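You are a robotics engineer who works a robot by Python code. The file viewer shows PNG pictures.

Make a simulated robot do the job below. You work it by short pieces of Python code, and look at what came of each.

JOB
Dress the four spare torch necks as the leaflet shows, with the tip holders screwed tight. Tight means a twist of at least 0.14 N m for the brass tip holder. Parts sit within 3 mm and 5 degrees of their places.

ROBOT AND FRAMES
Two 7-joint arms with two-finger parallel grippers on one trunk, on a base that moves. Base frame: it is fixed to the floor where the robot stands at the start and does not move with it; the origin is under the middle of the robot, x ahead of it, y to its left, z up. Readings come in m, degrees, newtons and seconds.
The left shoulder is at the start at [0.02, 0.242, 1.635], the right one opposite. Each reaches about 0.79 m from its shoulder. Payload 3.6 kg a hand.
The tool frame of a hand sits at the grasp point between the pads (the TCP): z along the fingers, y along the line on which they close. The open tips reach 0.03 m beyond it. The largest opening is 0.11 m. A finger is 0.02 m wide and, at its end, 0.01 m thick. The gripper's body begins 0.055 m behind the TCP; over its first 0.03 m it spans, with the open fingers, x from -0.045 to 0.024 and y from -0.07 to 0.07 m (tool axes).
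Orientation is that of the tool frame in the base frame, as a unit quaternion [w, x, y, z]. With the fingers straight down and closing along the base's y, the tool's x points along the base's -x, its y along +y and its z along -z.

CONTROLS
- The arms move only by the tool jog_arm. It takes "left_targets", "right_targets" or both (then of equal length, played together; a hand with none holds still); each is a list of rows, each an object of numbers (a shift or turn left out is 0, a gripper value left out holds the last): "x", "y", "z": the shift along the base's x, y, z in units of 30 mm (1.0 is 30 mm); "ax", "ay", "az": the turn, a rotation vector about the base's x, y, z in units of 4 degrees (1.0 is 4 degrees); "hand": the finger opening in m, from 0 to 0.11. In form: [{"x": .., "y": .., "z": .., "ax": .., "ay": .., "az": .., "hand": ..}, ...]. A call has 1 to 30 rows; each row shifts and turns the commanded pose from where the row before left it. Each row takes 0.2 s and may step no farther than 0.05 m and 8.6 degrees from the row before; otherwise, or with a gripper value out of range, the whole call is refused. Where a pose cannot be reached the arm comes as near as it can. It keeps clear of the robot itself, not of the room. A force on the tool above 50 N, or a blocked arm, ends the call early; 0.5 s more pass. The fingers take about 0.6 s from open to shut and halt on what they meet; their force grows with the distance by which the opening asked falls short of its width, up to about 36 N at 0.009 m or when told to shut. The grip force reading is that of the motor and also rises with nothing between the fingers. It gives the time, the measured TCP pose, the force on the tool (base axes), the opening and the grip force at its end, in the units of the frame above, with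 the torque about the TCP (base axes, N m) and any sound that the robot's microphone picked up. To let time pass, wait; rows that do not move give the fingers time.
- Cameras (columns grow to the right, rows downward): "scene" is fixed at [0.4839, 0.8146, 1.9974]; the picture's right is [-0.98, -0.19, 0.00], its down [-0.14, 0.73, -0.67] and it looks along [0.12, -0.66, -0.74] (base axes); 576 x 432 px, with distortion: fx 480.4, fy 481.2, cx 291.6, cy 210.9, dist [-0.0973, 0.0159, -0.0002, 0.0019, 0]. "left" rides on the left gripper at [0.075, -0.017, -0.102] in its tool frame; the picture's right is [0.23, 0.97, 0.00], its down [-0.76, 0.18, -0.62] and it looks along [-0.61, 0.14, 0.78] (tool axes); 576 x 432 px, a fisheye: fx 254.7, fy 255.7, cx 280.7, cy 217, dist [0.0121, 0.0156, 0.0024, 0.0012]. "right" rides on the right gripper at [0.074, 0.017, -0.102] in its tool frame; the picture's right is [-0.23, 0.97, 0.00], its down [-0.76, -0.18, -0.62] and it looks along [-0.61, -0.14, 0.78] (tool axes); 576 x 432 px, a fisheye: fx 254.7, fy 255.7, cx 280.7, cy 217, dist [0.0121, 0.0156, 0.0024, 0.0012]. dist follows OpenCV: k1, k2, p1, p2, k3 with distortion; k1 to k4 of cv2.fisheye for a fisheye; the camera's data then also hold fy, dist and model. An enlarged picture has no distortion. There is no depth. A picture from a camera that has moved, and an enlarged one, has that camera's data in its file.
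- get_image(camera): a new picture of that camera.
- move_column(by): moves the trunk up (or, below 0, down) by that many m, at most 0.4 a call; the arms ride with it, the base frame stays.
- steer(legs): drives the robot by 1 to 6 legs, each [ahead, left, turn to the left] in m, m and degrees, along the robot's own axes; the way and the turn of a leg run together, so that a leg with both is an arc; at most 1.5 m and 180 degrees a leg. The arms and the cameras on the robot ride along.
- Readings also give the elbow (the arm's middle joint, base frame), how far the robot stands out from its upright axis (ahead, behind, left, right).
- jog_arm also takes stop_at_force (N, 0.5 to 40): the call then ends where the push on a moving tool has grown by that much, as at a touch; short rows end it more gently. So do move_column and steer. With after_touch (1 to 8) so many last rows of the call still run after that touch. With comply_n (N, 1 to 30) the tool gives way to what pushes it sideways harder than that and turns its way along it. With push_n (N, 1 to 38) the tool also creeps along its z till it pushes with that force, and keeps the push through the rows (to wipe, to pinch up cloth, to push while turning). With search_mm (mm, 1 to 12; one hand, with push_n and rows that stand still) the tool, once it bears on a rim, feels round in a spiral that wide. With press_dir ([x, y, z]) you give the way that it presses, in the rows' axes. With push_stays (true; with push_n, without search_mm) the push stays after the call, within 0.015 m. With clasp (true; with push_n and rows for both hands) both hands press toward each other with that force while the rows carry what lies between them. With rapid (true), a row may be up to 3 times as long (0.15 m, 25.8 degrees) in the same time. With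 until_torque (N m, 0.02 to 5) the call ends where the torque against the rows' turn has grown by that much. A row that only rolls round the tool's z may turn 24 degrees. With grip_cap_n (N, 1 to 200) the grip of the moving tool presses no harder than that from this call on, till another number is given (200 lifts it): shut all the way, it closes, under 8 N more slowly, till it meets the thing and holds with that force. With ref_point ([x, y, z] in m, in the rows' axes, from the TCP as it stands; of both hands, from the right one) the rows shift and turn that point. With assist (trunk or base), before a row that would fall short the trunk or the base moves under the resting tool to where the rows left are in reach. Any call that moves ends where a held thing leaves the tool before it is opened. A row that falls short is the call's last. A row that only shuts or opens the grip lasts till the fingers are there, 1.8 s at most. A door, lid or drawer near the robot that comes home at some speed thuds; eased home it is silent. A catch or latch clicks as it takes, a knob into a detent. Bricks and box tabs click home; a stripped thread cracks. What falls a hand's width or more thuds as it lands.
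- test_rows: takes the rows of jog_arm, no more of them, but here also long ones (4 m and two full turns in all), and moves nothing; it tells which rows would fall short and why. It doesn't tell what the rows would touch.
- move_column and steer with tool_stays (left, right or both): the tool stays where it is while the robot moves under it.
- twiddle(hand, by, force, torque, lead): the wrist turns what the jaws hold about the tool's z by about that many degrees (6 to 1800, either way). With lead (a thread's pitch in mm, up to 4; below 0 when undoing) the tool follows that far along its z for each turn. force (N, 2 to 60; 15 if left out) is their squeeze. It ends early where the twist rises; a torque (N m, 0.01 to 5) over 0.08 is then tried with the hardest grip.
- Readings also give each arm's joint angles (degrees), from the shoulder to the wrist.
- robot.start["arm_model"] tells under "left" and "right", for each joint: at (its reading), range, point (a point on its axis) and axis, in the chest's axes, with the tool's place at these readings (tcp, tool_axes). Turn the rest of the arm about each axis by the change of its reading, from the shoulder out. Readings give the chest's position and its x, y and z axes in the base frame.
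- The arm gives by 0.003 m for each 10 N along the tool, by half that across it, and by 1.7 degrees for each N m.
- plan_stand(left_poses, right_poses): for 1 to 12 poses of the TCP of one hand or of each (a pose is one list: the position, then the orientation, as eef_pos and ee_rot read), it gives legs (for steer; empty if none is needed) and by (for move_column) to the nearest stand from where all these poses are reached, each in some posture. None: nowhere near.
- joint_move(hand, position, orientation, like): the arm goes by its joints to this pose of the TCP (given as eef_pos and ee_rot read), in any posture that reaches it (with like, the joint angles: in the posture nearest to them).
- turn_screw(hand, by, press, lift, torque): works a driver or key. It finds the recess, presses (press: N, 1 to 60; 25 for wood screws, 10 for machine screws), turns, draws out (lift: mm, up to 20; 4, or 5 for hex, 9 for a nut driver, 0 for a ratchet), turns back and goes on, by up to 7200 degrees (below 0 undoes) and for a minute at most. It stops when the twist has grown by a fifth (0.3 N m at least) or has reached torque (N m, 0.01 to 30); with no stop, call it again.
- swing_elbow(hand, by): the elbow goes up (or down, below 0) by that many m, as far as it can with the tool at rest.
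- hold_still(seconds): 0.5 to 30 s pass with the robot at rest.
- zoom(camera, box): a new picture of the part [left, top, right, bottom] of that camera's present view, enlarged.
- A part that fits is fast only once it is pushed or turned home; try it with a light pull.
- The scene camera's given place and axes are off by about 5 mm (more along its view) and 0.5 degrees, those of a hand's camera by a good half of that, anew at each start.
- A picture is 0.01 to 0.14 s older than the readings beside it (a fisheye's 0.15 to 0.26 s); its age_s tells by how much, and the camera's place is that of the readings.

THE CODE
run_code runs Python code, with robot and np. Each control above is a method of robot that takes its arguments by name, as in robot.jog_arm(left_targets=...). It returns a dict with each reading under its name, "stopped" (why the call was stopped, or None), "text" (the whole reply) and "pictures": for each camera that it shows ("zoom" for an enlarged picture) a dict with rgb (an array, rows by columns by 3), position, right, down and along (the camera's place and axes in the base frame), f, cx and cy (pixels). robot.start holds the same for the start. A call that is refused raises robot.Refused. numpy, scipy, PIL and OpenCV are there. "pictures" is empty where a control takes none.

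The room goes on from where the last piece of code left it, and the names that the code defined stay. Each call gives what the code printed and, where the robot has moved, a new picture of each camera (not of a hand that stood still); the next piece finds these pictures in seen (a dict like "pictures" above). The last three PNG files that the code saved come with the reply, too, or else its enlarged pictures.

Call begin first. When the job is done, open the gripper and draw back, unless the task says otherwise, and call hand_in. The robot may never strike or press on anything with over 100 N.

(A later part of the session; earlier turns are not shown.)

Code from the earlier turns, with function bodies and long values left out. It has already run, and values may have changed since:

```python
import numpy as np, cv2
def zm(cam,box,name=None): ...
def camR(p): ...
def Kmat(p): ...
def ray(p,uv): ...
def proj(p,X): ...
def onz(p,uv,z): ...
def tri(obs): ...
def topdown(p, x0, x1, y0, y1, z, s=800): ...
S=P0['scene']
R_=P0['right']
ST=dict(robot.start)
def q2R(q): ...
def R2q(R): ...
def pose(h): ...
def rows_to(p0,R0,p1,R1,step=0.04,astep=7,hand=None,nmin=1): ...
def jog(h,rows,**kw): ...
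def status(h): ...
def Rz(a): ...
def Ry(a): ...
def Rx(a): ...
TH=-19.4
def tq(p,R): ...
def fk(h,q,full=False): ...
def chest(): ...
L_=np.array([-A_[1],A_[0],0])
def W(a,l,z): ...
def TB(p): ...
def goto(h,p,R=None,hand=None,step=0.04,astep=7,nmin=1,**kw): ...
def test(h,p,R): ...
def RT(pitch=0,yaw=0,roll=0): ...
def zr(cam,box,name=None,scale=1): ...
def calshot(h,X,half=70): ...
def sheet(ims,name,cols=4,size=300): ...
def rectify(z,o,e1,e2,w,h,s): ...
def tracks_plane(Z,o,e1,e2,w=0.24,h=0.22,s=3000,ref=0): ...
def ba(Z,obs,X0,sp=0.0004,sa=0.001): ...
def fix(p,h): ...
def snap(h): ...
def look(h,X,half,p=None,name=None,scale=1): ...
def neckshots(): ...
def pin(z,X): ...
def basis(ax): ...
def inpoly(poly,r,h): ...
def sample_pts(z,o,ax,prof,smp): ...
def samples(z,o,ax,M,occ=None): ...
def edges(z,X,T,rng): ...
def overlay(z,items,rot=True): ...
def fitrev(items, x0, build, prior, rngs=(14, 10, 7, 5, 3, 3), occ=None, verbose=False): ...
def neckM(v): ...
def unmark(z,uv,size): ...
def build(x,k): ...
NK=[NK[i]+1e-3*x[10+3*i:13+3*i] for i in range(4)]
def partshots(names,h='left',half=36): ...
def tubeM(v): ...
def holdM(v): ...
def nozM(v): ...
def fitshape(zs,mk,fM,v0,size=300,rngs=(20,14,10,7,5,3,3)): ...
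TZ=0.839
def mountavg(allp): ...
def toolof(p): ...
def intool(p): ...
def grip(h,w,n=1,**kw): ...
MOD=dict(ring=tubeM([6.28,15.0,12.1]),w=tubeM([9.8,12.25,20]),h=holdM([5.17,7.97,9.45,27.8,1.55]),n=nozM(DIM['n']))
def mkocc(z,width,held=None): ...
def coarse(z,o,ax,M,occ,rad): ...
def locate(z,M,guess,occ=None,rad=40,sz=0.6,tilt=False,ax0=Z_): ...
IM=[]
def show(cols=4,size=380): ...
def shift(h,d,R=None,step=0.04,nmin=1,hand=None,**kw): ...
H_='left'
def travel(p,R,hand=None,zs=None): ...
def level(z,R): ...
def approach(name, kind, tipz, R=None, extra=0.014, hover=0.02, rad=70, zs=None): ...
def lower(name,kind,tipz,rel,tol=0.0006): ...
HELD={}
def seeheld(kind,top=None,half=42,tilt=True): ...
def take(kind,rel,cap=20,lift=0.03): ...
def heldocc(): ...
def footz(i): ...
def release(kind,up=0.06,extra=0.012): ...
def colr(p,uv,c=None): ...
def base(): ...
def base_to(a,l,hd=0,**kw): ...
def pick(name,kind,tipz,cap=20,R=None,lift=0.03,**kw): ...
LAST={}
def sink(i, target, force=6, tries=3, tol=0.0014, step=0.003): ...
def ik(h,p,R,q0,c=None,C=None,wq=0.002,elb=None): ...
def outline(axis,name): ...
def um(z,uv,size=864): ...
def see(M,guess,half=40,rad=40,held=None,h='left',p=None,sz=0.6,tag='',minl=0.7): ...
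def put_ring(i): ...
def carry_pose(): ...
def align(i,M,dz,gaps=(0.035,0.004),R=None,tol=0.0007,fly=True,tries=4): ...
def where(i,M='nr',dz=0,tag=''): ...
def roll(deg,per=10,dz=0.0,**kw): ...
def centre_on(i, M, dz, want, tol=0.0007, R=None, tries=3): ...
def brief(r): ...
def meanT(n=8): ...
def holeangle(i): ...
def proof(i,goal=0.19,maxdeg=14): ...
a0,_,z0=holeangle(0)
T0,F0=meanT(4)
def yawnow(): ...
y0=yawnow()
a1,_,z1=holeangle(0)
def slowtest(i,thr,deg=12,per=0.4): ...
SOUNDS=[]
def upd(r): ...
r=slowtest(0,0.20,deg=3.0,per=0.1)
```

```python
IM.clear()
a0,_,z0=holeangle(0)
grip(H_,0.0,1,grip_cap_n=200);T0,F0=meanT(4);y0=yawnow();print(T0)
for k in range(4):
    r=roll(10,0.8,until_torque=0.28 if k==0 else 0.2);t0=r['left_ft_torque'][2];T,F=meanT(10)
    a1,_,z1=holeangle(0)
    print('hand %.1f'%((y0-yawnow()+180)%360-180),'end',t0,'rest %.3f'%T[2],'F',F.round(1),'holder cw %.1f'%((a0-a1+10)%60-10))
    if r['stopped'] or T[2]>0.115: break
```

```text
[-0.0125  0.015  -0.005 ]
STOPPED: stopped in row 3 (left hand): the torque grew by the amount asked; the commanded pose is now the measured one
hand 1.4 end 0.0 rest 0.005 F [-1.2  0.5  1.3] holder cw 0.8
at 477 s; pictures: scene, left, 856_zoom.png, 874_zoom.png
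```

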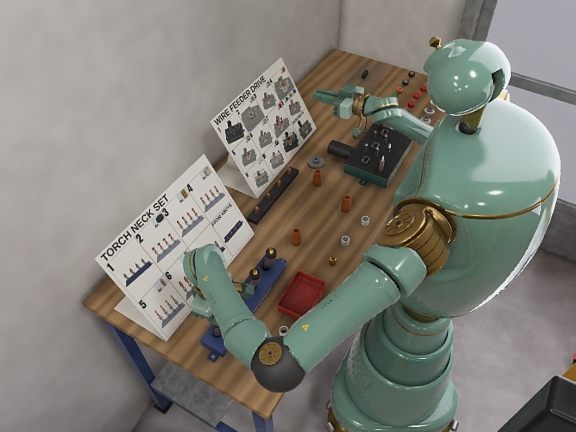

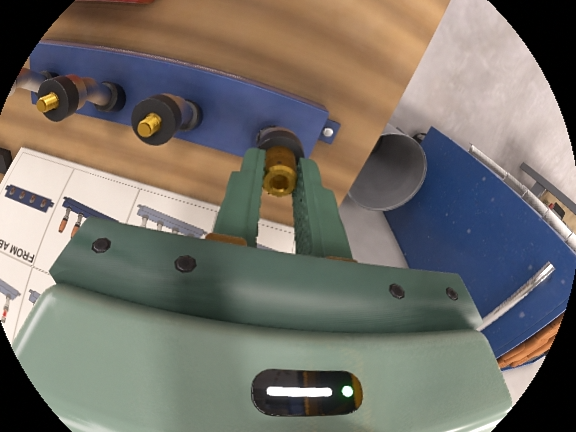

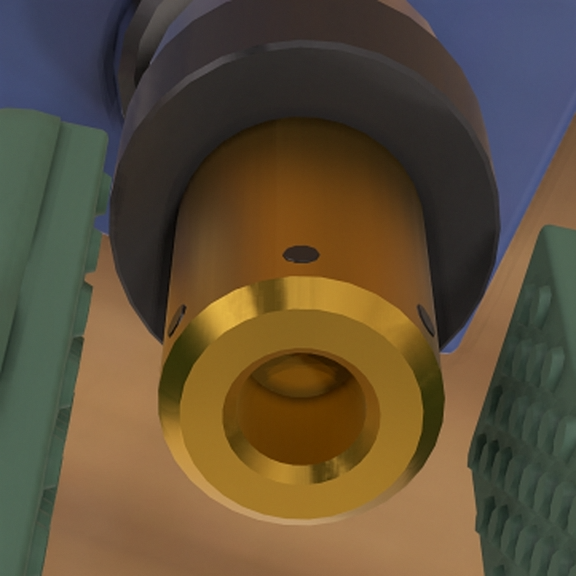

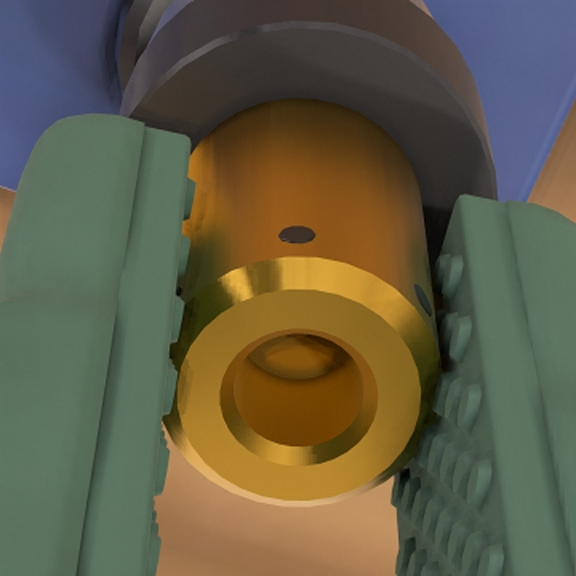

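```python
release('h',0.05)
travel(W(0.60,0.35,1.06),RT(0))
base_to(0.14,0.02)
pick('h2','h',0.009,extra=0.012)
show()
```

```text
base [ 0.1419  0.0177 -0.5   ] chest [0.1643 0.017  1.3127] out [0.512, 0.315, 0.546, 0.463]
goto err 0.0039 0.13 []
h2 at [0.4973 0.1548 0.8664] rel mm [ -3.1   -1.61 -51.96] 0.95 233
h2 at [0.4976 0.1539 0.8665] rel mm [ -0.76  -0.13 -51.39] 0.94 233
h2 low at [0.4962 0.1555 0.8668] rel mm [  0.76   0.41 -11.07] 0.88 234
h2 low at [0.4963 0.1555 0.8666] rel mm [  0.79   0.33 -11.21] 0.88 234
h2 low at [0.4968 0.1541 0.8668] rel mm [ -0.7   -0.13 -10.46] 0.88 233
left p [ 0.5189 -0.0202  0.8776] F [0.0, -0.2, -0.6] T [-0.05, -0.03, 0.0] w 0.0306 gf 0.0 j [45.7, 34.9, -77.7, 105.5, 80.3, -101.7, 100.2]
left p [ 0.5188 -0.0206  0.878 ] F [0.5, -0.3, 0.5] T [-0.02, 0.0, 0.01] w 0.0178 gf 18.5 j [45.7, 34.8, -77.8, 105.7, 79.9, -102.0, 101.1]
held top [ 0.5563  0.1925 10.6966] foot [ 0.3586  0.2225 38.6959] tilt [ 0.4045 -0.0613] {'inl': 0.99, 'rms': 0.23, 'n': 143} w 0.0178 gf 18.6
at 494 s; pictures: scene, right, left, a.png
```

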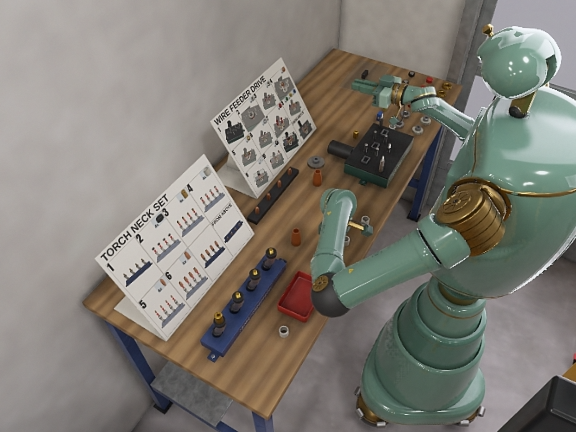

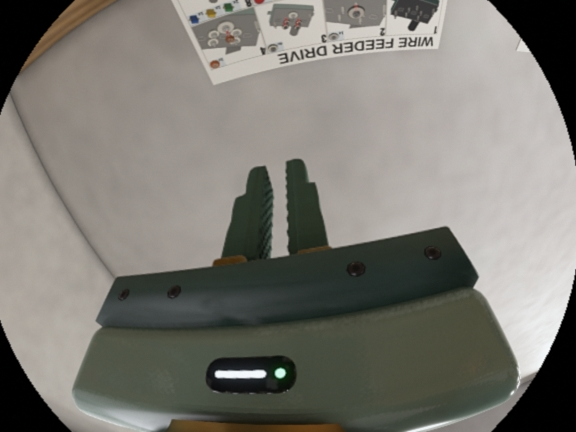

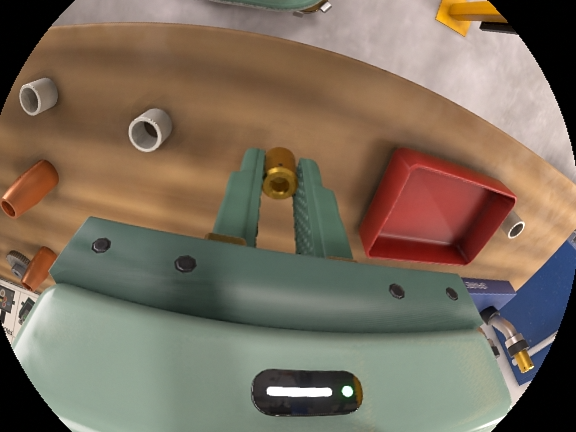

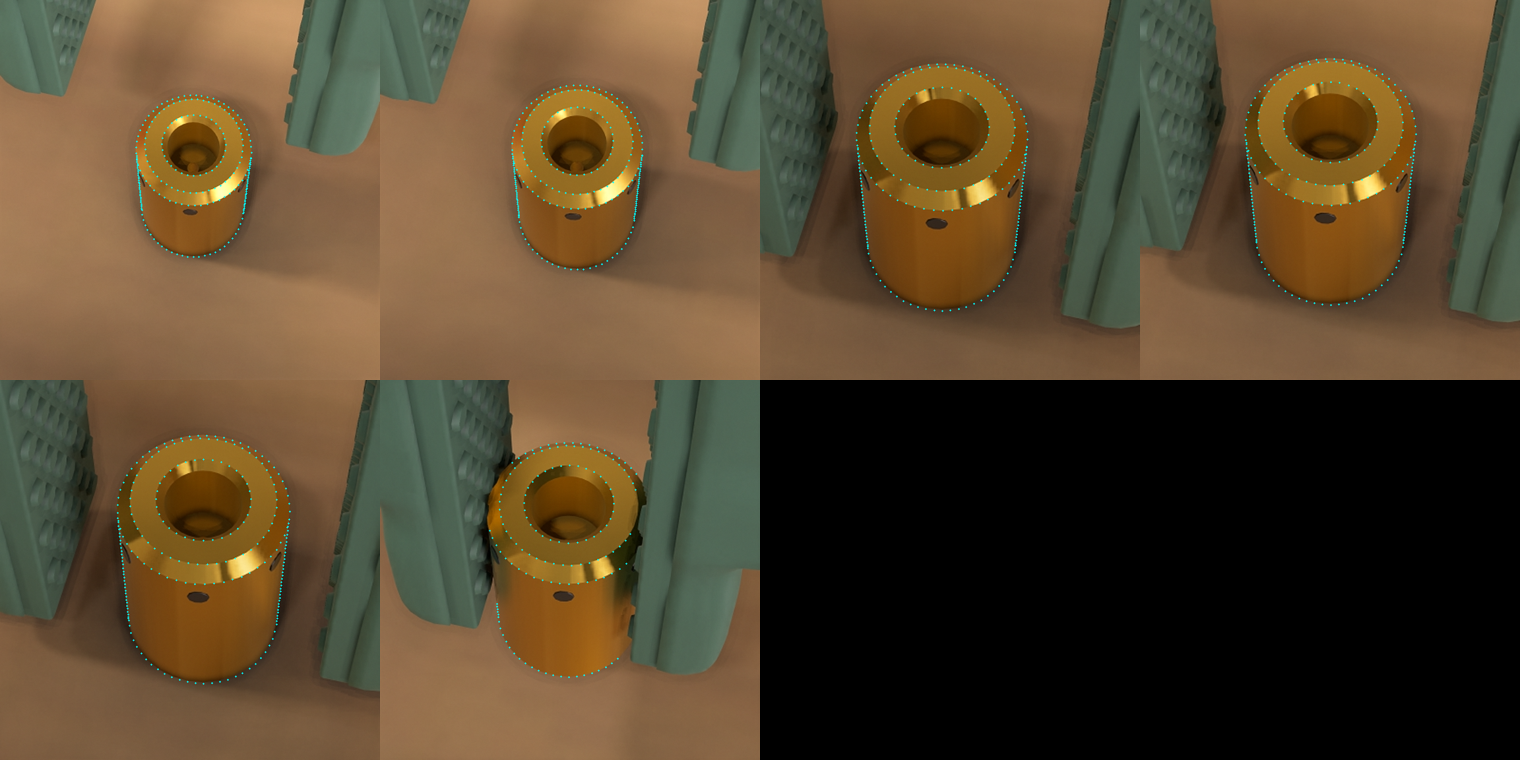

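```python
def start_holder(i):
    gap=align(i,MOD['nr'],0,gaps=(0.03,0.004))
    r=shift(H_,LAST['d']+[0,0,-gap-0.005],step=0.002,stop_at_force=4)
    for k in range(3):
        r=shift(H_,[0,0,-0.007],step=0.001,stop_at_force=4)
        f=where(i)
        if f[2]<-0.007: break
    if f[2]>-0.007: show();raise RuntimeError('holder not down')
    ref=pose(H_)[1]@(HELD['foot']-[-0.0002,0.25e-3,0])
    r=roll(180,10,push_n=4,until_torque=0.1,ref_point=[float(v) for v in ref]);brief(r)
    if r['stopped']: show();raise RuntimeError('binding')
    grip(H_,0.030,3);roll(-180,20)
    X,d=centre_on(i,MOD['hr'],0.0193,0.011)
    print('holder top over stud top',(X-NK[i])[2]*1e3)
travel(W(0.58,0.25,1.06),RT(0));base_to(0.20,0.08)
start_holder(1)
r=upd(robot.twiddle(hand='left',by=630,force=12,torque=0.07,lead=1.5));brief(r)
X,rel,z=see(MOD['hr'],NK[1]+[0,0,0.0165],sz=1.5);print('holder top over stud top',(X-NK[1])[2]*1e3)
status('left');show()
```

```text
base [ 0.1969  0.0796 -0.6   ] chest [0.2209 0.0796 1.3133] out [0.512, 0.305, 0.529, 0.464]
neck1 at [0.628 0.437 0.963] rel mm [ -1.     0.99 -69.35] 0.9 186
    off mm [-0.62  0.78 -0.65] tilt [-0.37 -0.04]
neck1 at [0.6285 0.438  0.9628] rel mm [  0.25  -0.51 -42.6 ] 0.93 107
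    off mm [ 0.52 -0.8   0.1 ] tilt [-0.54 -0.16]
neck1 at [0.6285 0.4381 0.9628] rel mm [  0.26  -0.45 -42.58] 0.93 107
    off mm [ 0.53 -0.74  0.11] tilt [-0.54 -0.16]
neck1 at [0.6286 0.4374 0.963 ] rel mm [  0.42   0.89 -43.36] 0.94 107
    off mm [ 0.68  0.58 -0.66] tilt [-0.55 -0.19]
neck1 at [0.6275 0.4366 0.9625] rel mm [ -0.43   0.58 -42.99] 0.92 110
    off mm [-0.18  0.31 -0.3 ] tilt [-0.57 -0.12]
STOPPED: stopped in row 6 (left hand): the force on the tool changed by as much as was asked; the commanded pose now lies on the row's line, as far along as the tool got
 at [0.6273 0.4362 0.9626] rel mm [ -0.75   0.22 -30.78] 0.95 88
   foot vs stud top (seen) mm [ 0.48  0.02 -7.92] F [ 1.  -2.1  1.2] T [-0.02, -0.02, -0.01]
['left_contact_force: [-4.2, -0.5, 3.9]', 'left_ft_torque: [0.02, 0.01, 0.03]', 'left_grip_width: 0.0177', 'left_grasp_force: 18.4', "left joints allow a turn about the tool's z of: [60.0, -280.0]"] []
centre at [0.6282 0.4371 0.9822] rel mm [ 0.65  0.33 -8.68] 0.97 205
centre at [0.6283 0.4362 0.9822] rel mm [  0.39   0.26 -11.28] 0.98 205
holder top over stud top 19.021645876273418
['left_contact_force: [-0.6, 0.3, -0.7]', 'left_mean force: [-0.04, 0.08, 0.07]', 'left_ft_torque: [-0.01, 0.02, 0.04]', 'left_grip_width: 0.0287', 'left_grasp_force: 0.1'] ['fingers rolled: 630.0', 'strokes: 5']
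 at [0.6267 0.438  0.979 ] rel mm [ -0.2    0.43 -11.62] 0.97 205
holder top over stud top 15.80710511768002
left p [0.7374 0.2025 0.9914] F [-0.6, 0.4, 0.6] T [0.02, -0.03, 0.01] w 0.0287 gf 0.0 j [52.5, 62.0, -61.4, 102.2, 102.7, -103.5, -22.1]
at 557 s; pictures: scene, right, left, a.png
```

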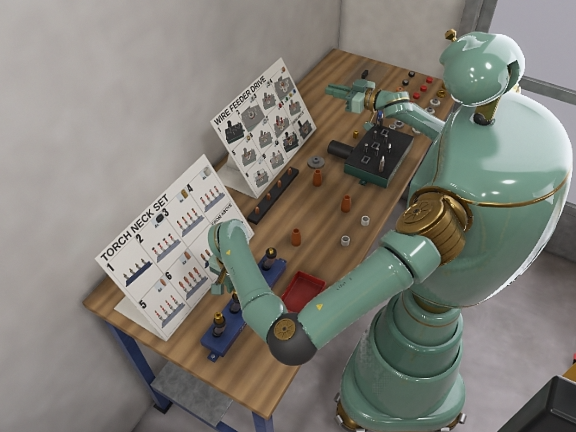

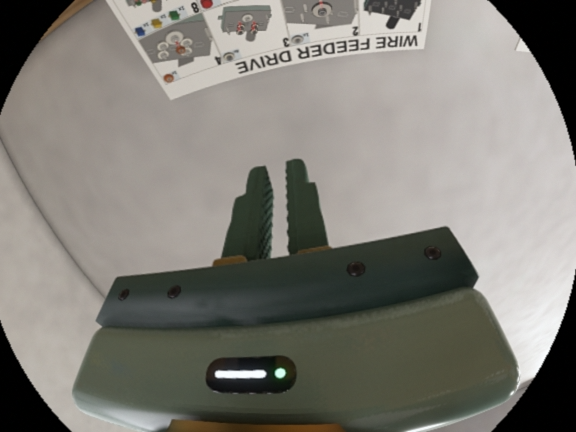

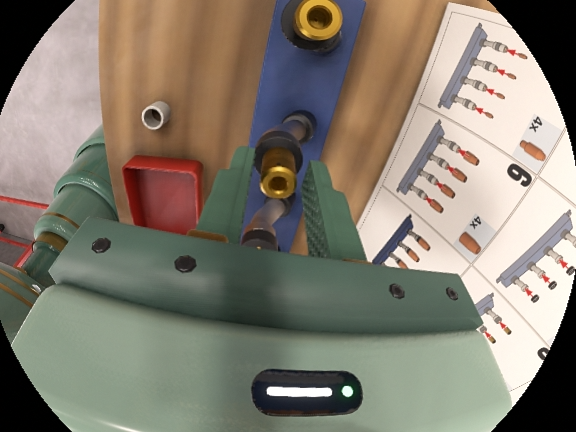

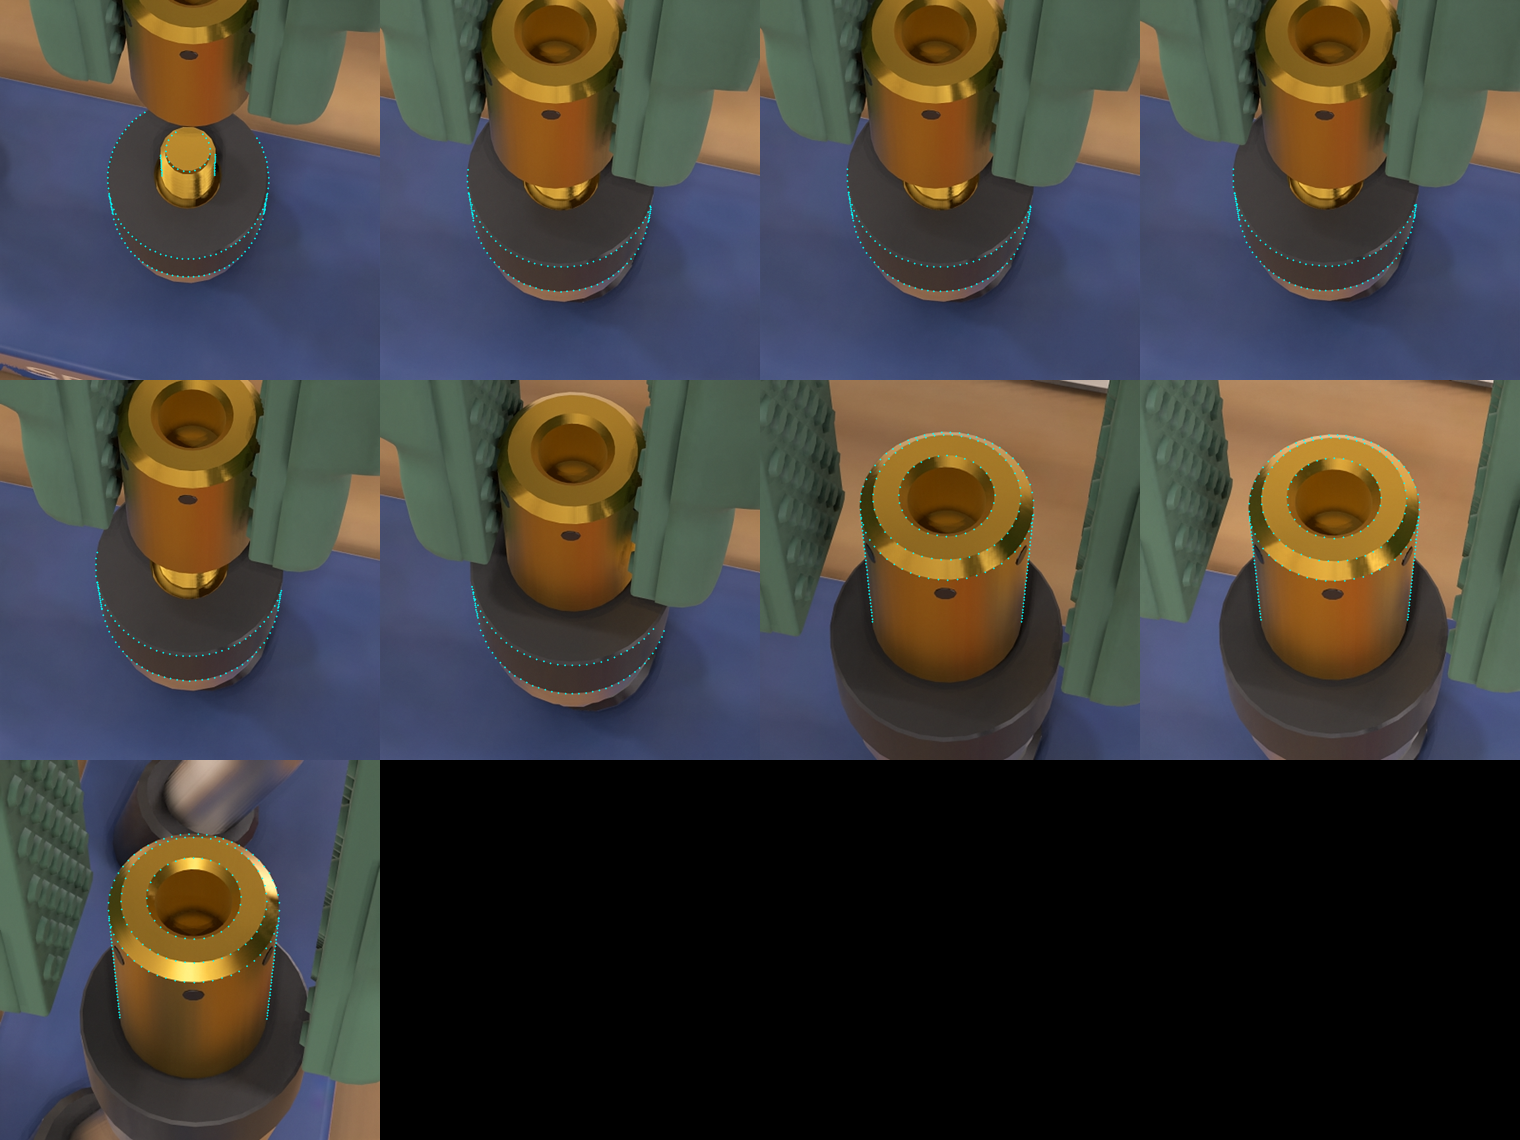

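```python
roll(-150,20)
X,d=centre_on(1,MOD['hr'],0.0163,0.012)
grip(H_,0.0,1,grip_cap_n=200);T0,F0=meanT(4);y0=yawnow();print(T0,F0)
tot=0;yl=y0
for k in range(17):
    r=roll(15,2.5,dz=-0.0015*15/360,until_torque=0.08);t0=r['left_ft_torque'][2];T,F=meanT(4)
    y=yawnow();tot+=(yl-y+180)%360-180;yl=y
    print('hand %.1f'%tot,'end',t0,'rest %.3f'%T[2],'F',F.round(1))
    if r['stopped']: break
status('left');IM.clear()
```

```text
centre at [0.6266 0.437  0.9799] rel mm [  0.08   0.15 -12.64] 0.98 205
[-0.035  -0.0325 -0.02  ] [ 1.925 -1.     0.75 ]
hand 14.9 end 0.0 rest -0.010 F [-1.2  0.2  0.4]
hand 30.0 end 0.01 rest 0.010 F [-2.3  3.1  1.1]
hand 44.8 end 0.0 rest -0.018 F [-0.4  0.6  1.1]
hand 60.0 end -0.02 rest -0.020 F [-0.6  0.6  1.2]
hand 74.9 end 0.03 rest -0.015 F [-1.3  0.7 -0.3]
hand 89.8 end -0.01 rest -0.030 F [2.3 1.  1.5]
hand 104.9 end 0.02 rest -0.033 F [1.8 3.7 0. ]
hand 119.8 end -0.01 rest -0.015 F [2.  3.6 1.9]
hand 134.9 end 0.02 rest 0.008 F [-0.2  2.8  0.4]
hand 150.0 end -0.02 rest -0.023 F [1.4 3.4 0.8]
hand 164.9 end 0.02 rest 0.002 F [ 1.6  2.5 -0.5]
hand 179.9 end 0.01 rest 0.022 F [2.5 0.5 1.7]
hand 194.7 end 0.04 rest 0.020 F [ 2.8  2.5 -0.1]
hand 209.9 end 0.02 rest 0.025 F [ 2.9  0.4 -0.1]
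hand 224.8 end 0.02 rest 0.022 F [2.5 0.1 0. ]
hand 239.9 end 0.06 rest 0.018 F [ 2.  -0.  -0.4]
STOPPED: stopped in row 6 (left hand): the torque grew by the amount asked; the commanded pose is now the measured one
hand 253.7 end -0.07 rest -0.035 F [ 2.5  0.5 -0.4]
left p [0.7376 0.204  0.9903] F [2.6, 0.8, -0.2] T [0.0, -0.04, -0.03] w 0.0175 gf 35.8 j [47.7, 61.1, -55.0, 102.3, 102.4, -106.1, -125.6]
at 624 s; pictures: scene, left, 961_zoom.png
```

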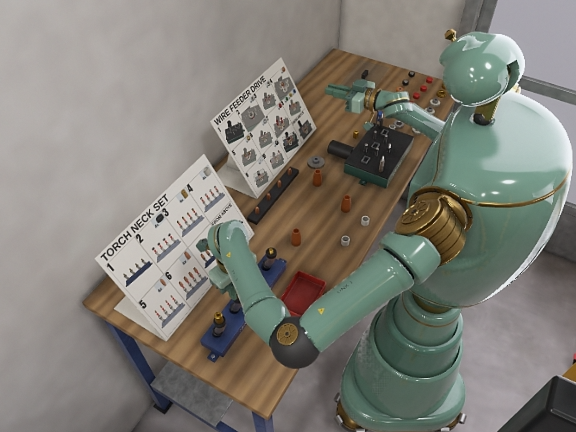

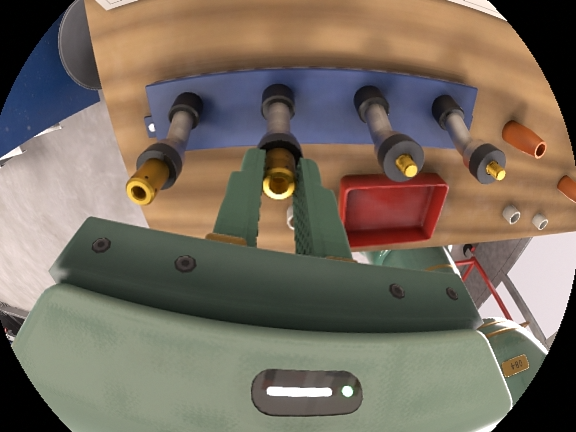

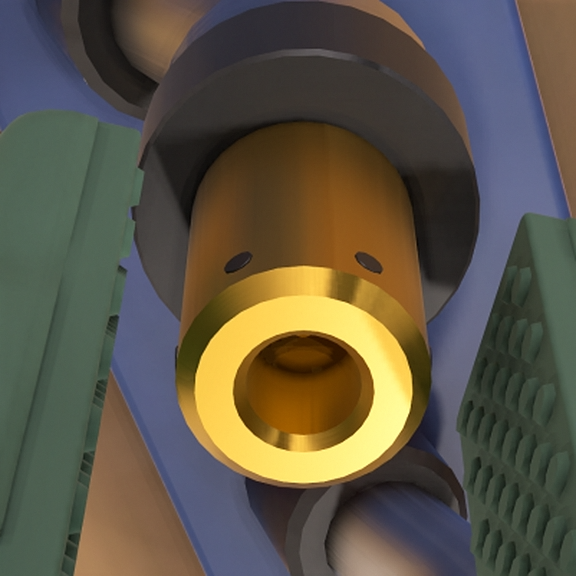

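```python
grip(H_,0.030,3);roll(-220,20)
X,d=centre_on(1,MOD['hr'],0.0157,0.012)
grip(H_,0.0,1,grip_cap_n=200);T0,F0=meanT(6);yl=yawnow();print(T0,F0)
tot=0
def crawl(n,deg=4,per=0.2,endmax=0.24):
    global tot,yl
    for k in range(n):
        r=roll(deg,per,until_torque=0.28);t0=r['left_ft_torque'][2];ts=[]
        for j in range(6):
            upd(robot.hold_still(seconds=0.5));ts.append(ST['left_ft_torque'][2])
        y=yawnow();tot+=(yl-y+180)%360-180;yl=y
        print('hand %.1f'%tot,'end',t0,'rest %.3f'%np.mean(ts[1:]),ts)
        if r['stopped'] or t0>endmax: break
crawl(14)
IM.clear()
```

```text
centre at [0.6278 0.4371 0.978 ] rel mm [  0.02   0.15 -12.67] 0.96 205
[-0.0383  0.01   -0.0233] [-0.9667 -0.5333  0.    ]
hand 3.9 end 0.09 rest -0.004 [0.0, 0.01, 0.01, -0.02, -0.01, -0.01]
hand 7.7 end 0.09 rest 0.010 [0.02, 0.03, 0.01, 0.04, -0.01, -0.02]
hand 11.8 end 0.12 rest 0.036 [0.02, 0.04, 0.02, 0.05, 0.02, 0.05]
hand 15.8 end 0.17 rest 0.032 [0.07, 0.02, 0.05, 0.0, 0.05, 0.04]
hand 19.7 end 0.14 rest 0.040 [0.03, 0.05, 0.06, 0.0, 0.08, 0.01]
hand 23.8 end 0.17 rest 0.058 [0.06, 0.06, 0.06, 0.04, 0.07, 0.06]
hand 27.6 end 0.06 rest 0.060 [0.06, 0.04, 0.08, 0.09, 0.03, 0.06]
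hand 31.7 end 0.18 rest 0.060 [0.1, 0.06, 0.04, 0.07, 0.08, 0.05]
hand 35.9 end 0.22 rest 0.050 [0.08, 0.03, 0.06, 0.05, 0.06, 0.05]
hand 39.7 end 0.08 rest 0.062 [0.09, 0.05, 0.06, 0.07, 0.06, 0.07]
hand 43.8 end 0.24 rest 0.084 [0.13, 0.07, 0.1, 0.08, 0.09, 0.08]
hand 47.6 end 0.08 rest 0.070 [0.09, 0.08, 0.06, 0.09, 0.07, 0.05]
hand 51.9 end 0.14 rest 0.090 [0.1, 0.09, 0.06, 0.09, 0.09, 0.12]
hand 55.8 end 0.25 rest 0.090 [0.13, 0.1, 0.08, 0.08, 0.1, 0.09]
at 743 s; pictures: scene, left, 1057_zoom.png
```

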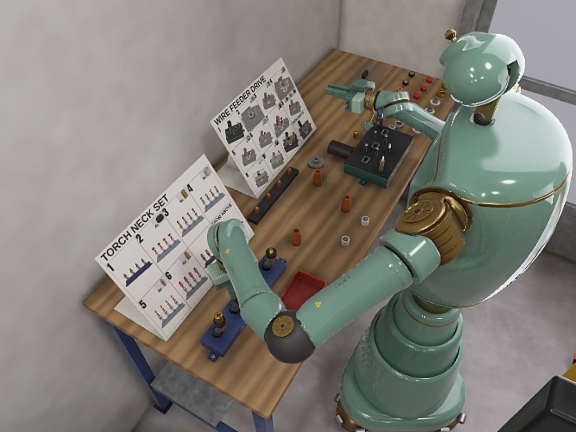

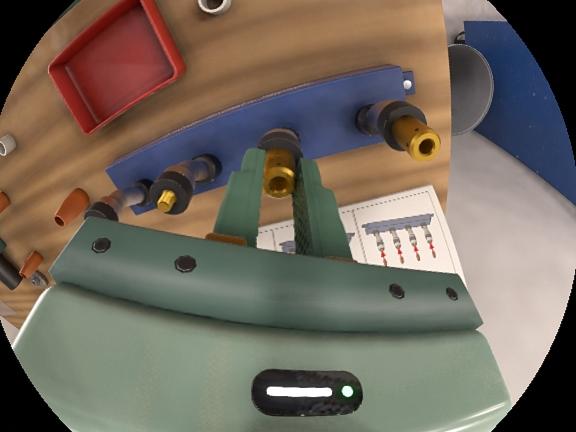

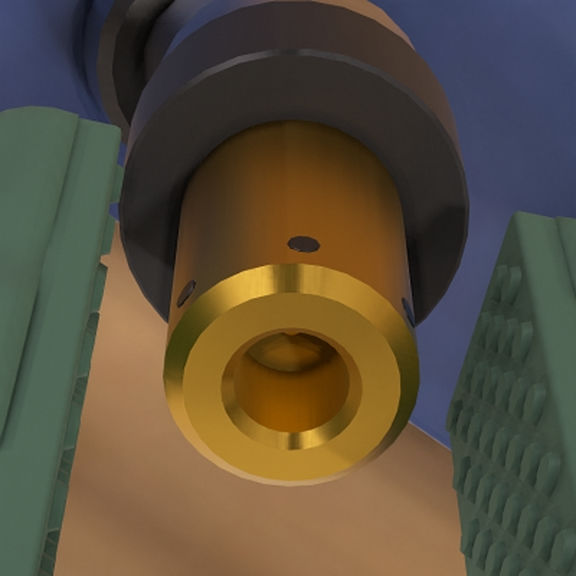

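```python
grip(H_,0.030,3)
a=[holeangle(1)[0]]
for k in range(2):
    upd(robot.hold_still(seconds=10));a.append(holeangle(1)[0])
print('holder 2 hole angle over 20 s',a)
shift(H_,[0,0,0.05],step=0.015)
goto(H_,NK[0]+[0,0,0.075],RT(0))
goto(H_,NK[0]+[0,0,0.055],RT(0))
print('holder 1 hole angle now',holeangle(0)[0],'last seen',a1)
HA={0:holeangle(0)[0],1:a[-1]}
goto(H_,W(0.58,0.44,1.05),RT(10));goto(H_,W(0.575,0.44,1.0),RT(50))
upd(robot.hold_still(seconds=0.5));p=snap(H_)
for i in(0,1,2): IM.append(look(H_,NK[i],45,p)['rgb'][::-1,::-1])
show(3,500)
```

```text
holder 2 hole angle over 20 s [np.float64(24.293663770325793), np.float64(24.18373697505129), np.float64(24.181763930221422)]
goto err 0.0032 0.45 []
holder 1 hole angle now 56.85016618760892 last seen 1.2994249729493959
at 771 s; pictures: scene, left, a.png
```

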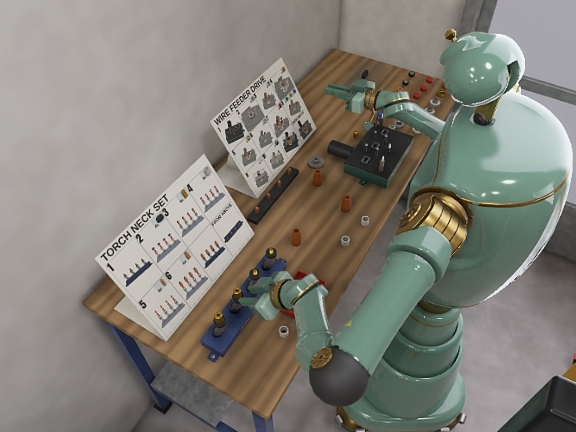

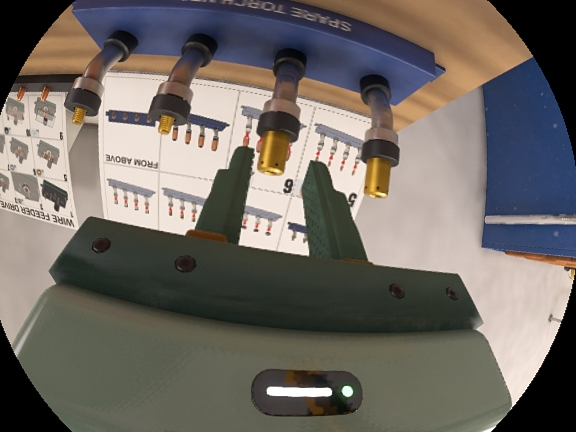

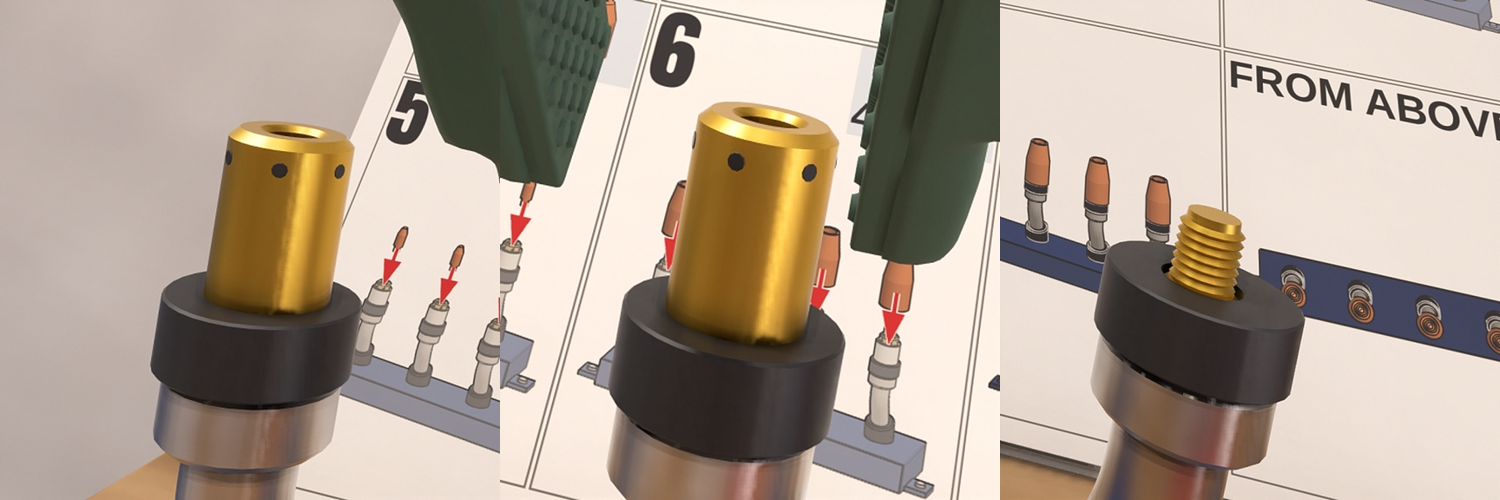

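```python
goto(H_,W(0.57,0.42,1.06),RT(20))
carry_pose();base_to(0.25,-0.43)
pick('h3','h',0.009,extra=0.012,hover=0.03)
show()
```

```text
base [ 0.2559 -0.4359 -0.6   ] chest [ 0.2737 -0.4354  1.3157] out [0.512, 0.303, 0.494, 0.464]
goto err 0.0032 0.22 []
h3 at [ 0.6825 -0.406   0.8671] rel mm [ -2.02   0.02 -59.94] 0.95 234
h3 at [ 0.6815 -0.4047  0.8666] rel mm [  0.43  -0.51 -59.32] 0.95 233
h3 low at [ 0.6814 -0.4063  0.8659] rel mm [ 1.66 -0.78 -9.62] 0.91 233
h3 low at [ 0.6824 -0.4061  0.8658] rel mm [  0.02   0.08 -11.18] 0.92 233
left p [ 0.5091 -0.6094  0.8767] F [0.2, 0.1, 1.0] T [0.01, 0.0, 0.0] w 0.0309 gf 0.0 j [54.3, 13.1, -79.4, 79.4, 83.2, -100.2, 96.4]
left p [ 0.5091 -0.6089  0.878 ] F [0.0, 0.9, -0.6] T [0.02, -0.02, -0.01] w 0.0177 gf 17.4 j [54.4, 13.0, -79.4, 79.2, 83.4, -100.3, 96.3]
held top [ 0.2985  0.1875 10.906 ] foot [ 0.306   0.3147 38.9057] tilt [-0.0155 -0.2603] {'inl': 0.97, 'rms': 0.19, 'n': 141} w 0.0177 gf 17.6
at 789 s; pictures: scene, right, left, a.png
```

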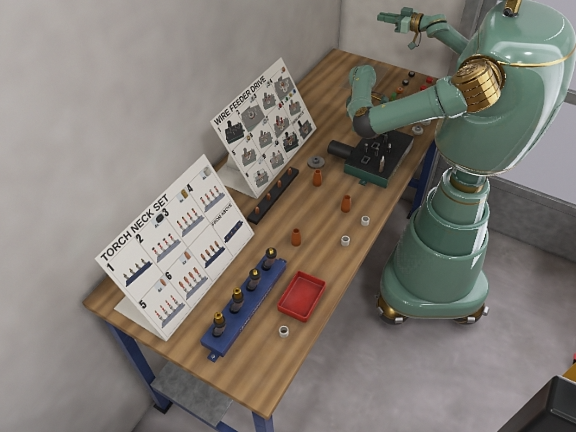

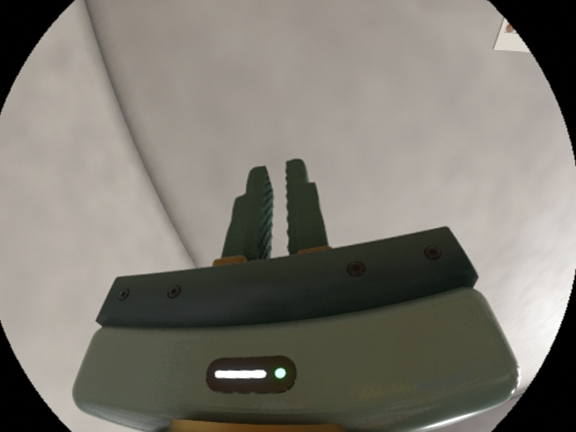

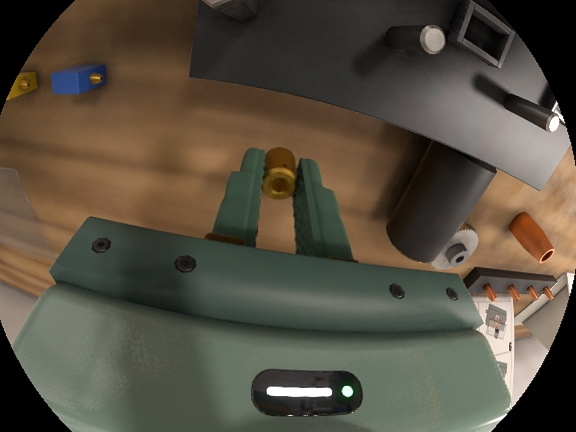

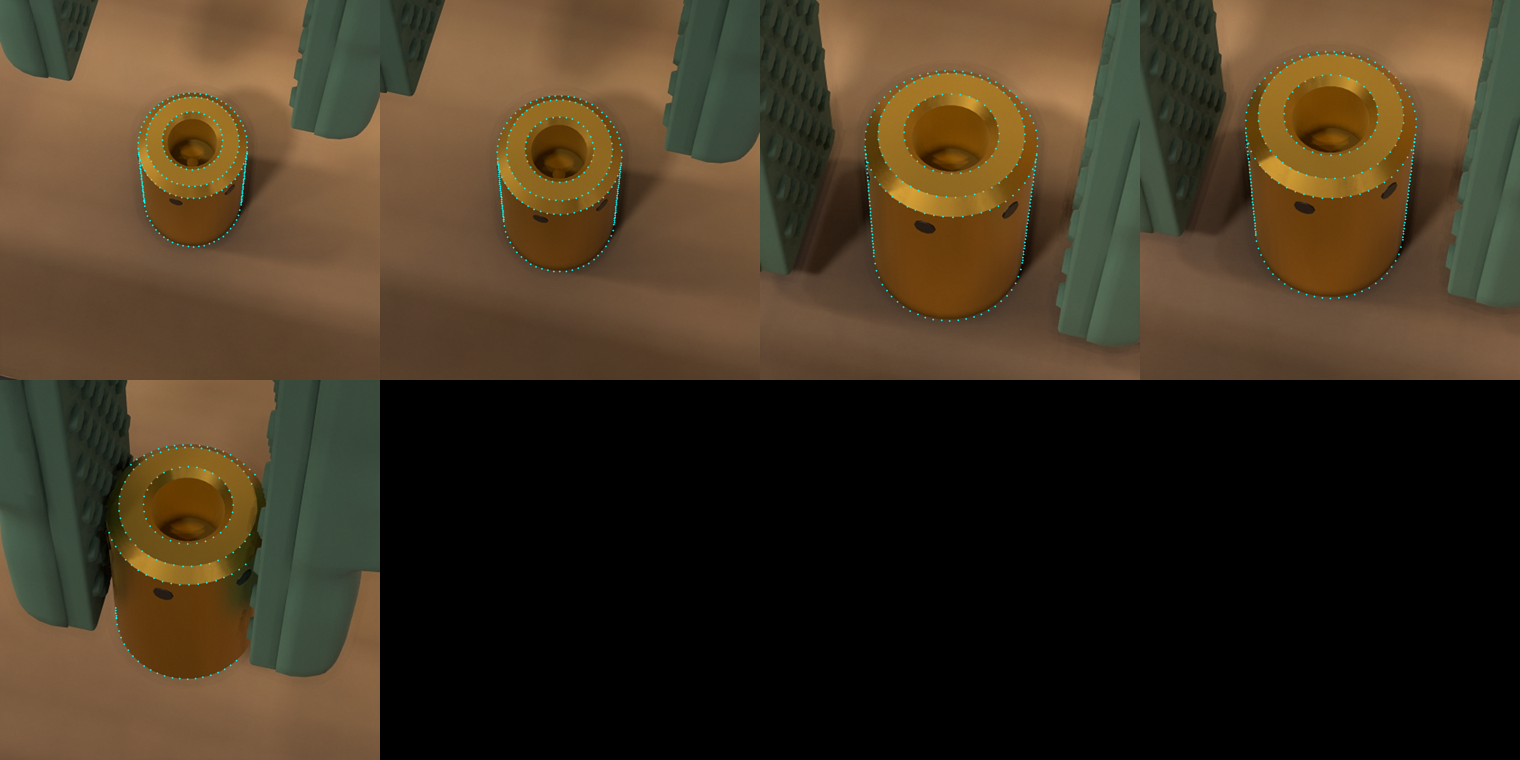

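```python
def finish_holder(i):
    global tot,yl
    r=upd(robot.twiddle(hand='left',by=720,force=12,torque=0.07,lead=1.5));brief(r)
    if 'stopped' in r['text'].split('chest axes')[1]: show();raise RuntimeError('early stop')
    r=upd(robot.twiddle(hand='left',by=400,force=15,torque=0.2,lead=1.5));brief(r)
    goto(H_,pose(H_)[0],RT(0)) if False else None
    back=(yawnow()-TH+180)%360-180
    j7=ST['left_joint angles'][6];roll(j7-60,20)
    X,d=centre_on(i,MOD['hr'],0.0157,0.012);print('holder top over stud top',(X-NK[i])[2]*1e3)
    grip(H_,0.0,1,grip_cap_n=200);T0,F0=meanT(6);yl=yawnow();tot=0;print(T0,F0)
    crawl(1,3,0.2)
carry_pose();base_to(0.19,0.03)
start_holder(2)
finish_holder(2)
IM[:]=IM[-4:];show()
```

```text
goto err 0.0037 0.46 []
base [ 0.189   0.0339 -0.6   ] chest [0.2106 0.0346 1.3084] out [0.512, 0.3, 0.494, 0.465]
neck2 at [0.6297 0.3574 0.9628] rel mm [  1.82  -1.16 -69.9 ] 0.81 175
    off mm [ 2.08 -1.59 -0.99] tilt [-0.06 -0.43]
neck2 at [0.6282 0.3571 0.9638] rel mm [ -0.11  -0.55 -42.55] 0.94 109
    off mm [ 0.14 -0.61  0.36] tilt [-0.06  0.12]
STOPPED: stopped in row 6 (left hand): the force on the tool changed by as much as was asked; the commanded pose now lies on the row's line, as far along as the tool got
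 at [0.629  0.3578 0.9634] rel mm [ -0.15  -0.03 -31.09] 0.99 86
   foot vs stud top (seen) mm [-0.13  0.16 -7.82] F [-1.5  1.   1.5] T [0.03, 0.02, 0.01]
['left_contact_force: [-4.0, -0.4, 3.7]', 'left_ft_torque: [0.0, 0.18, 0.04]', 'left_grip_width: 0.018', 'left_grasp_force: 17.6', "left joints allow a turn about the tool's z of: [70.0, -280.0]"] []
centre at [0.6283 0.3578 0.9816] rel mm [-1.22  0.21 -9.18] 0.97 205
centre at [0.6281 0.3564 0.9821] rel mm [  0.49   0.14 -10.86] 0.97 205
holder top over stud top 18.844645842670538
['left_contact_force: [-0.1, -0.1, -0.6]', 'left_mean force: [-0.02, 0.18, -0.6]', 'left_ft_torque: [0.0, -0.02, -0.01]', 'left_grip_width: 0.029', 'left_grasp_force: 0.1'] ['fingers rolled: 720.0', 'strokes: 5']
['left_contact_force: [-0.2, -0.7, -0.5]', 'left_mean force: [-0.46, 0.26, 0.44]', 'left_ft_torque: [-0.01, 0.0, -0.01]', 'left_grip_width: 0.0284', 'left_grasp_force: 0.0'] ['fingers rolled: 196.0', 'strokes: 3', 'stopped: the twist at the wrist rose to the torque asked for']
centre at [0.6279 0.3585 0.9784] rel mm [ -0.14  -0.23 -10.84] 1.0 205
holder top over stud top 15.170818467441617
[-0.0117 -0.0117  0.0417] [ 0.6667 -0.5     1.2167]
hand 3.0 end 0.23 rest 0.068 [0.08, 0.1, 0.08, 0.05, 0.06, 0.05]
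at 884 s; pictures: scene, right, left, a.png
```

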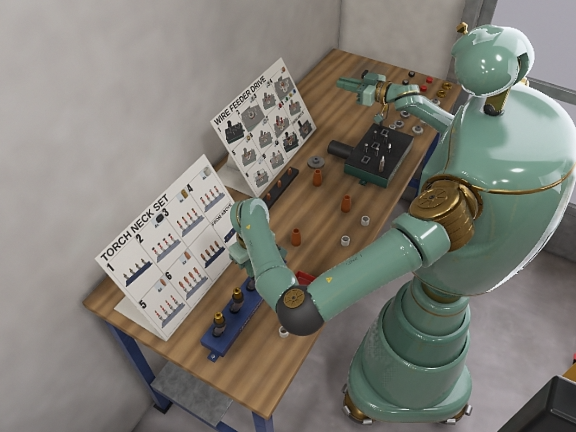

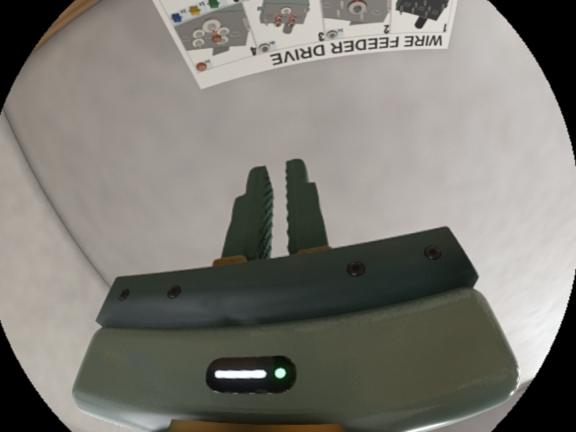

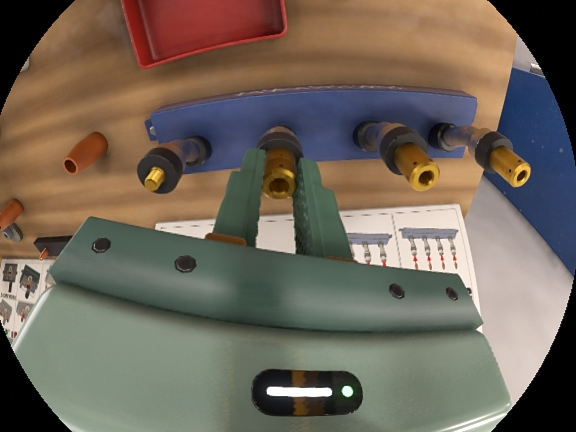

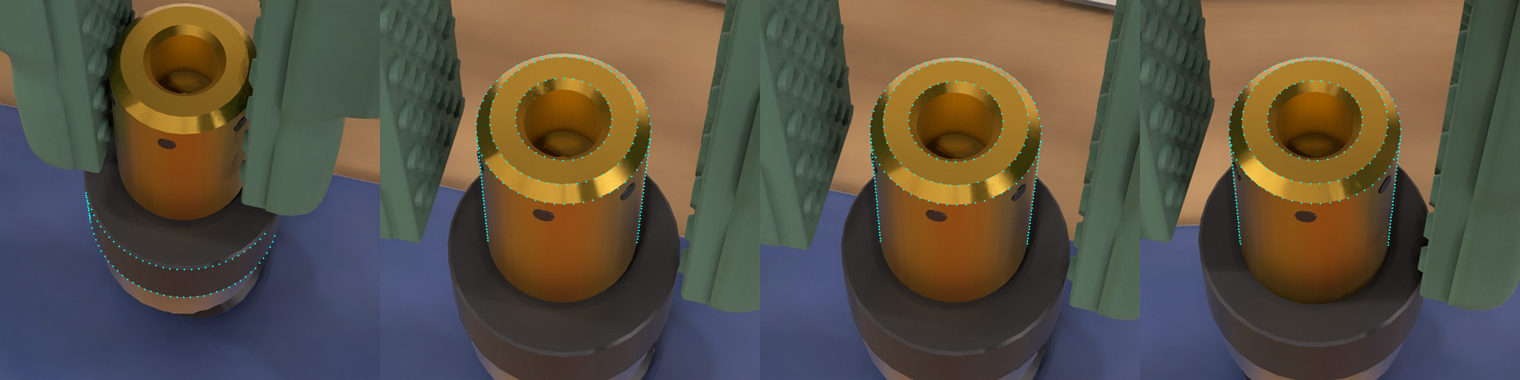

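```python
crawl(3,4,0.2,endmax=0.27)
release('h',0.07)
zz=zm('scene',[120,330,300,432])
for uv in[(113,313),(60,375),(20,422)]: print('wall foot',TB(onz(zz,uv,0)))
print('rear leg foot',TB(onz(zz,(110,327),0)),TB(onz(zz,(148,350),0)))
for uv in[(62,35),(66,75)]: print('wall foot (right cam)',TB(onz(R_,uv,0)))
print('table back corner',TB(onz(S,(83,301),TZ)),TB(onz(S,(336,48),TZ)),'room corner',TB(onz(S,(338,47),TZ)))
for uv in[(338,45),(341,0)]:
    d=ray(S,uv);t=(-1.045-S['position']@L_)/(d@L_);print('corner on side wall',TB(S['position']+t*d))
travel(W(0.62,0.18,1.20),RT(20))
t=test('left',W(0.62,0.16,1.27),RT(72,-85));print(t)
if 'every' in t:
    goto('left',W(0.62,0.16,1.27),RT(72,-85))
    pr0,Rr0=pose('right');t=test('right',pr0+W(0,0,0.02),Rr0@Rz(-90));print(t)
    if 'every' in t:
        goto('right',pr0+W(0,0,0.02),Rr0@Rz(-90));outline(1,'a.png')
```

```text
hand 6.8 end 0.24 rest 0.070 [0.13, 0.04, 0.07, 0.07, 0.09, 0.08]
hand 10.8 end 0.13 rest 0.082 [0.07, 0.08, 0.06, 0.1, 0.09, 0.08]
hand 15.0 end 0.28 rest 0.080 [0.15, 0.11, 0.09, 0.03, 0.1, 0.07]
wall foot [1.0499 0.5939 0.    ]
wall foot [1.056  0.6885 0.    ]
wall foot [1.0603 0.7568 0.    ]
rear leg foot [1.0411 0.6098 0.    ] [0.9784 0.6074 0.    ]
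wall foot (right cam) [ 0.1971 -1.3599  0.    ]
wall foot (right cam) [ 0.4292 -1.3713  0.    ]
table back corner [1.0519 0.6175 0.839 ] [ 1.0543 -0.9888  0.839 ] room corner [ 1.0503 -1.0023  0.839 ]
corner on side wall [ 1.0702 -1.045   0.8239]
corner on side wall [ 1.0718 -1.045   1.0495]
goto err 0.0036 0.39 []
every row is in reach
every row is in reach
view dir in right tool [0.5126 0.0367 0.0834]
at 921 s; pictures: scene, right, left, a.png
```

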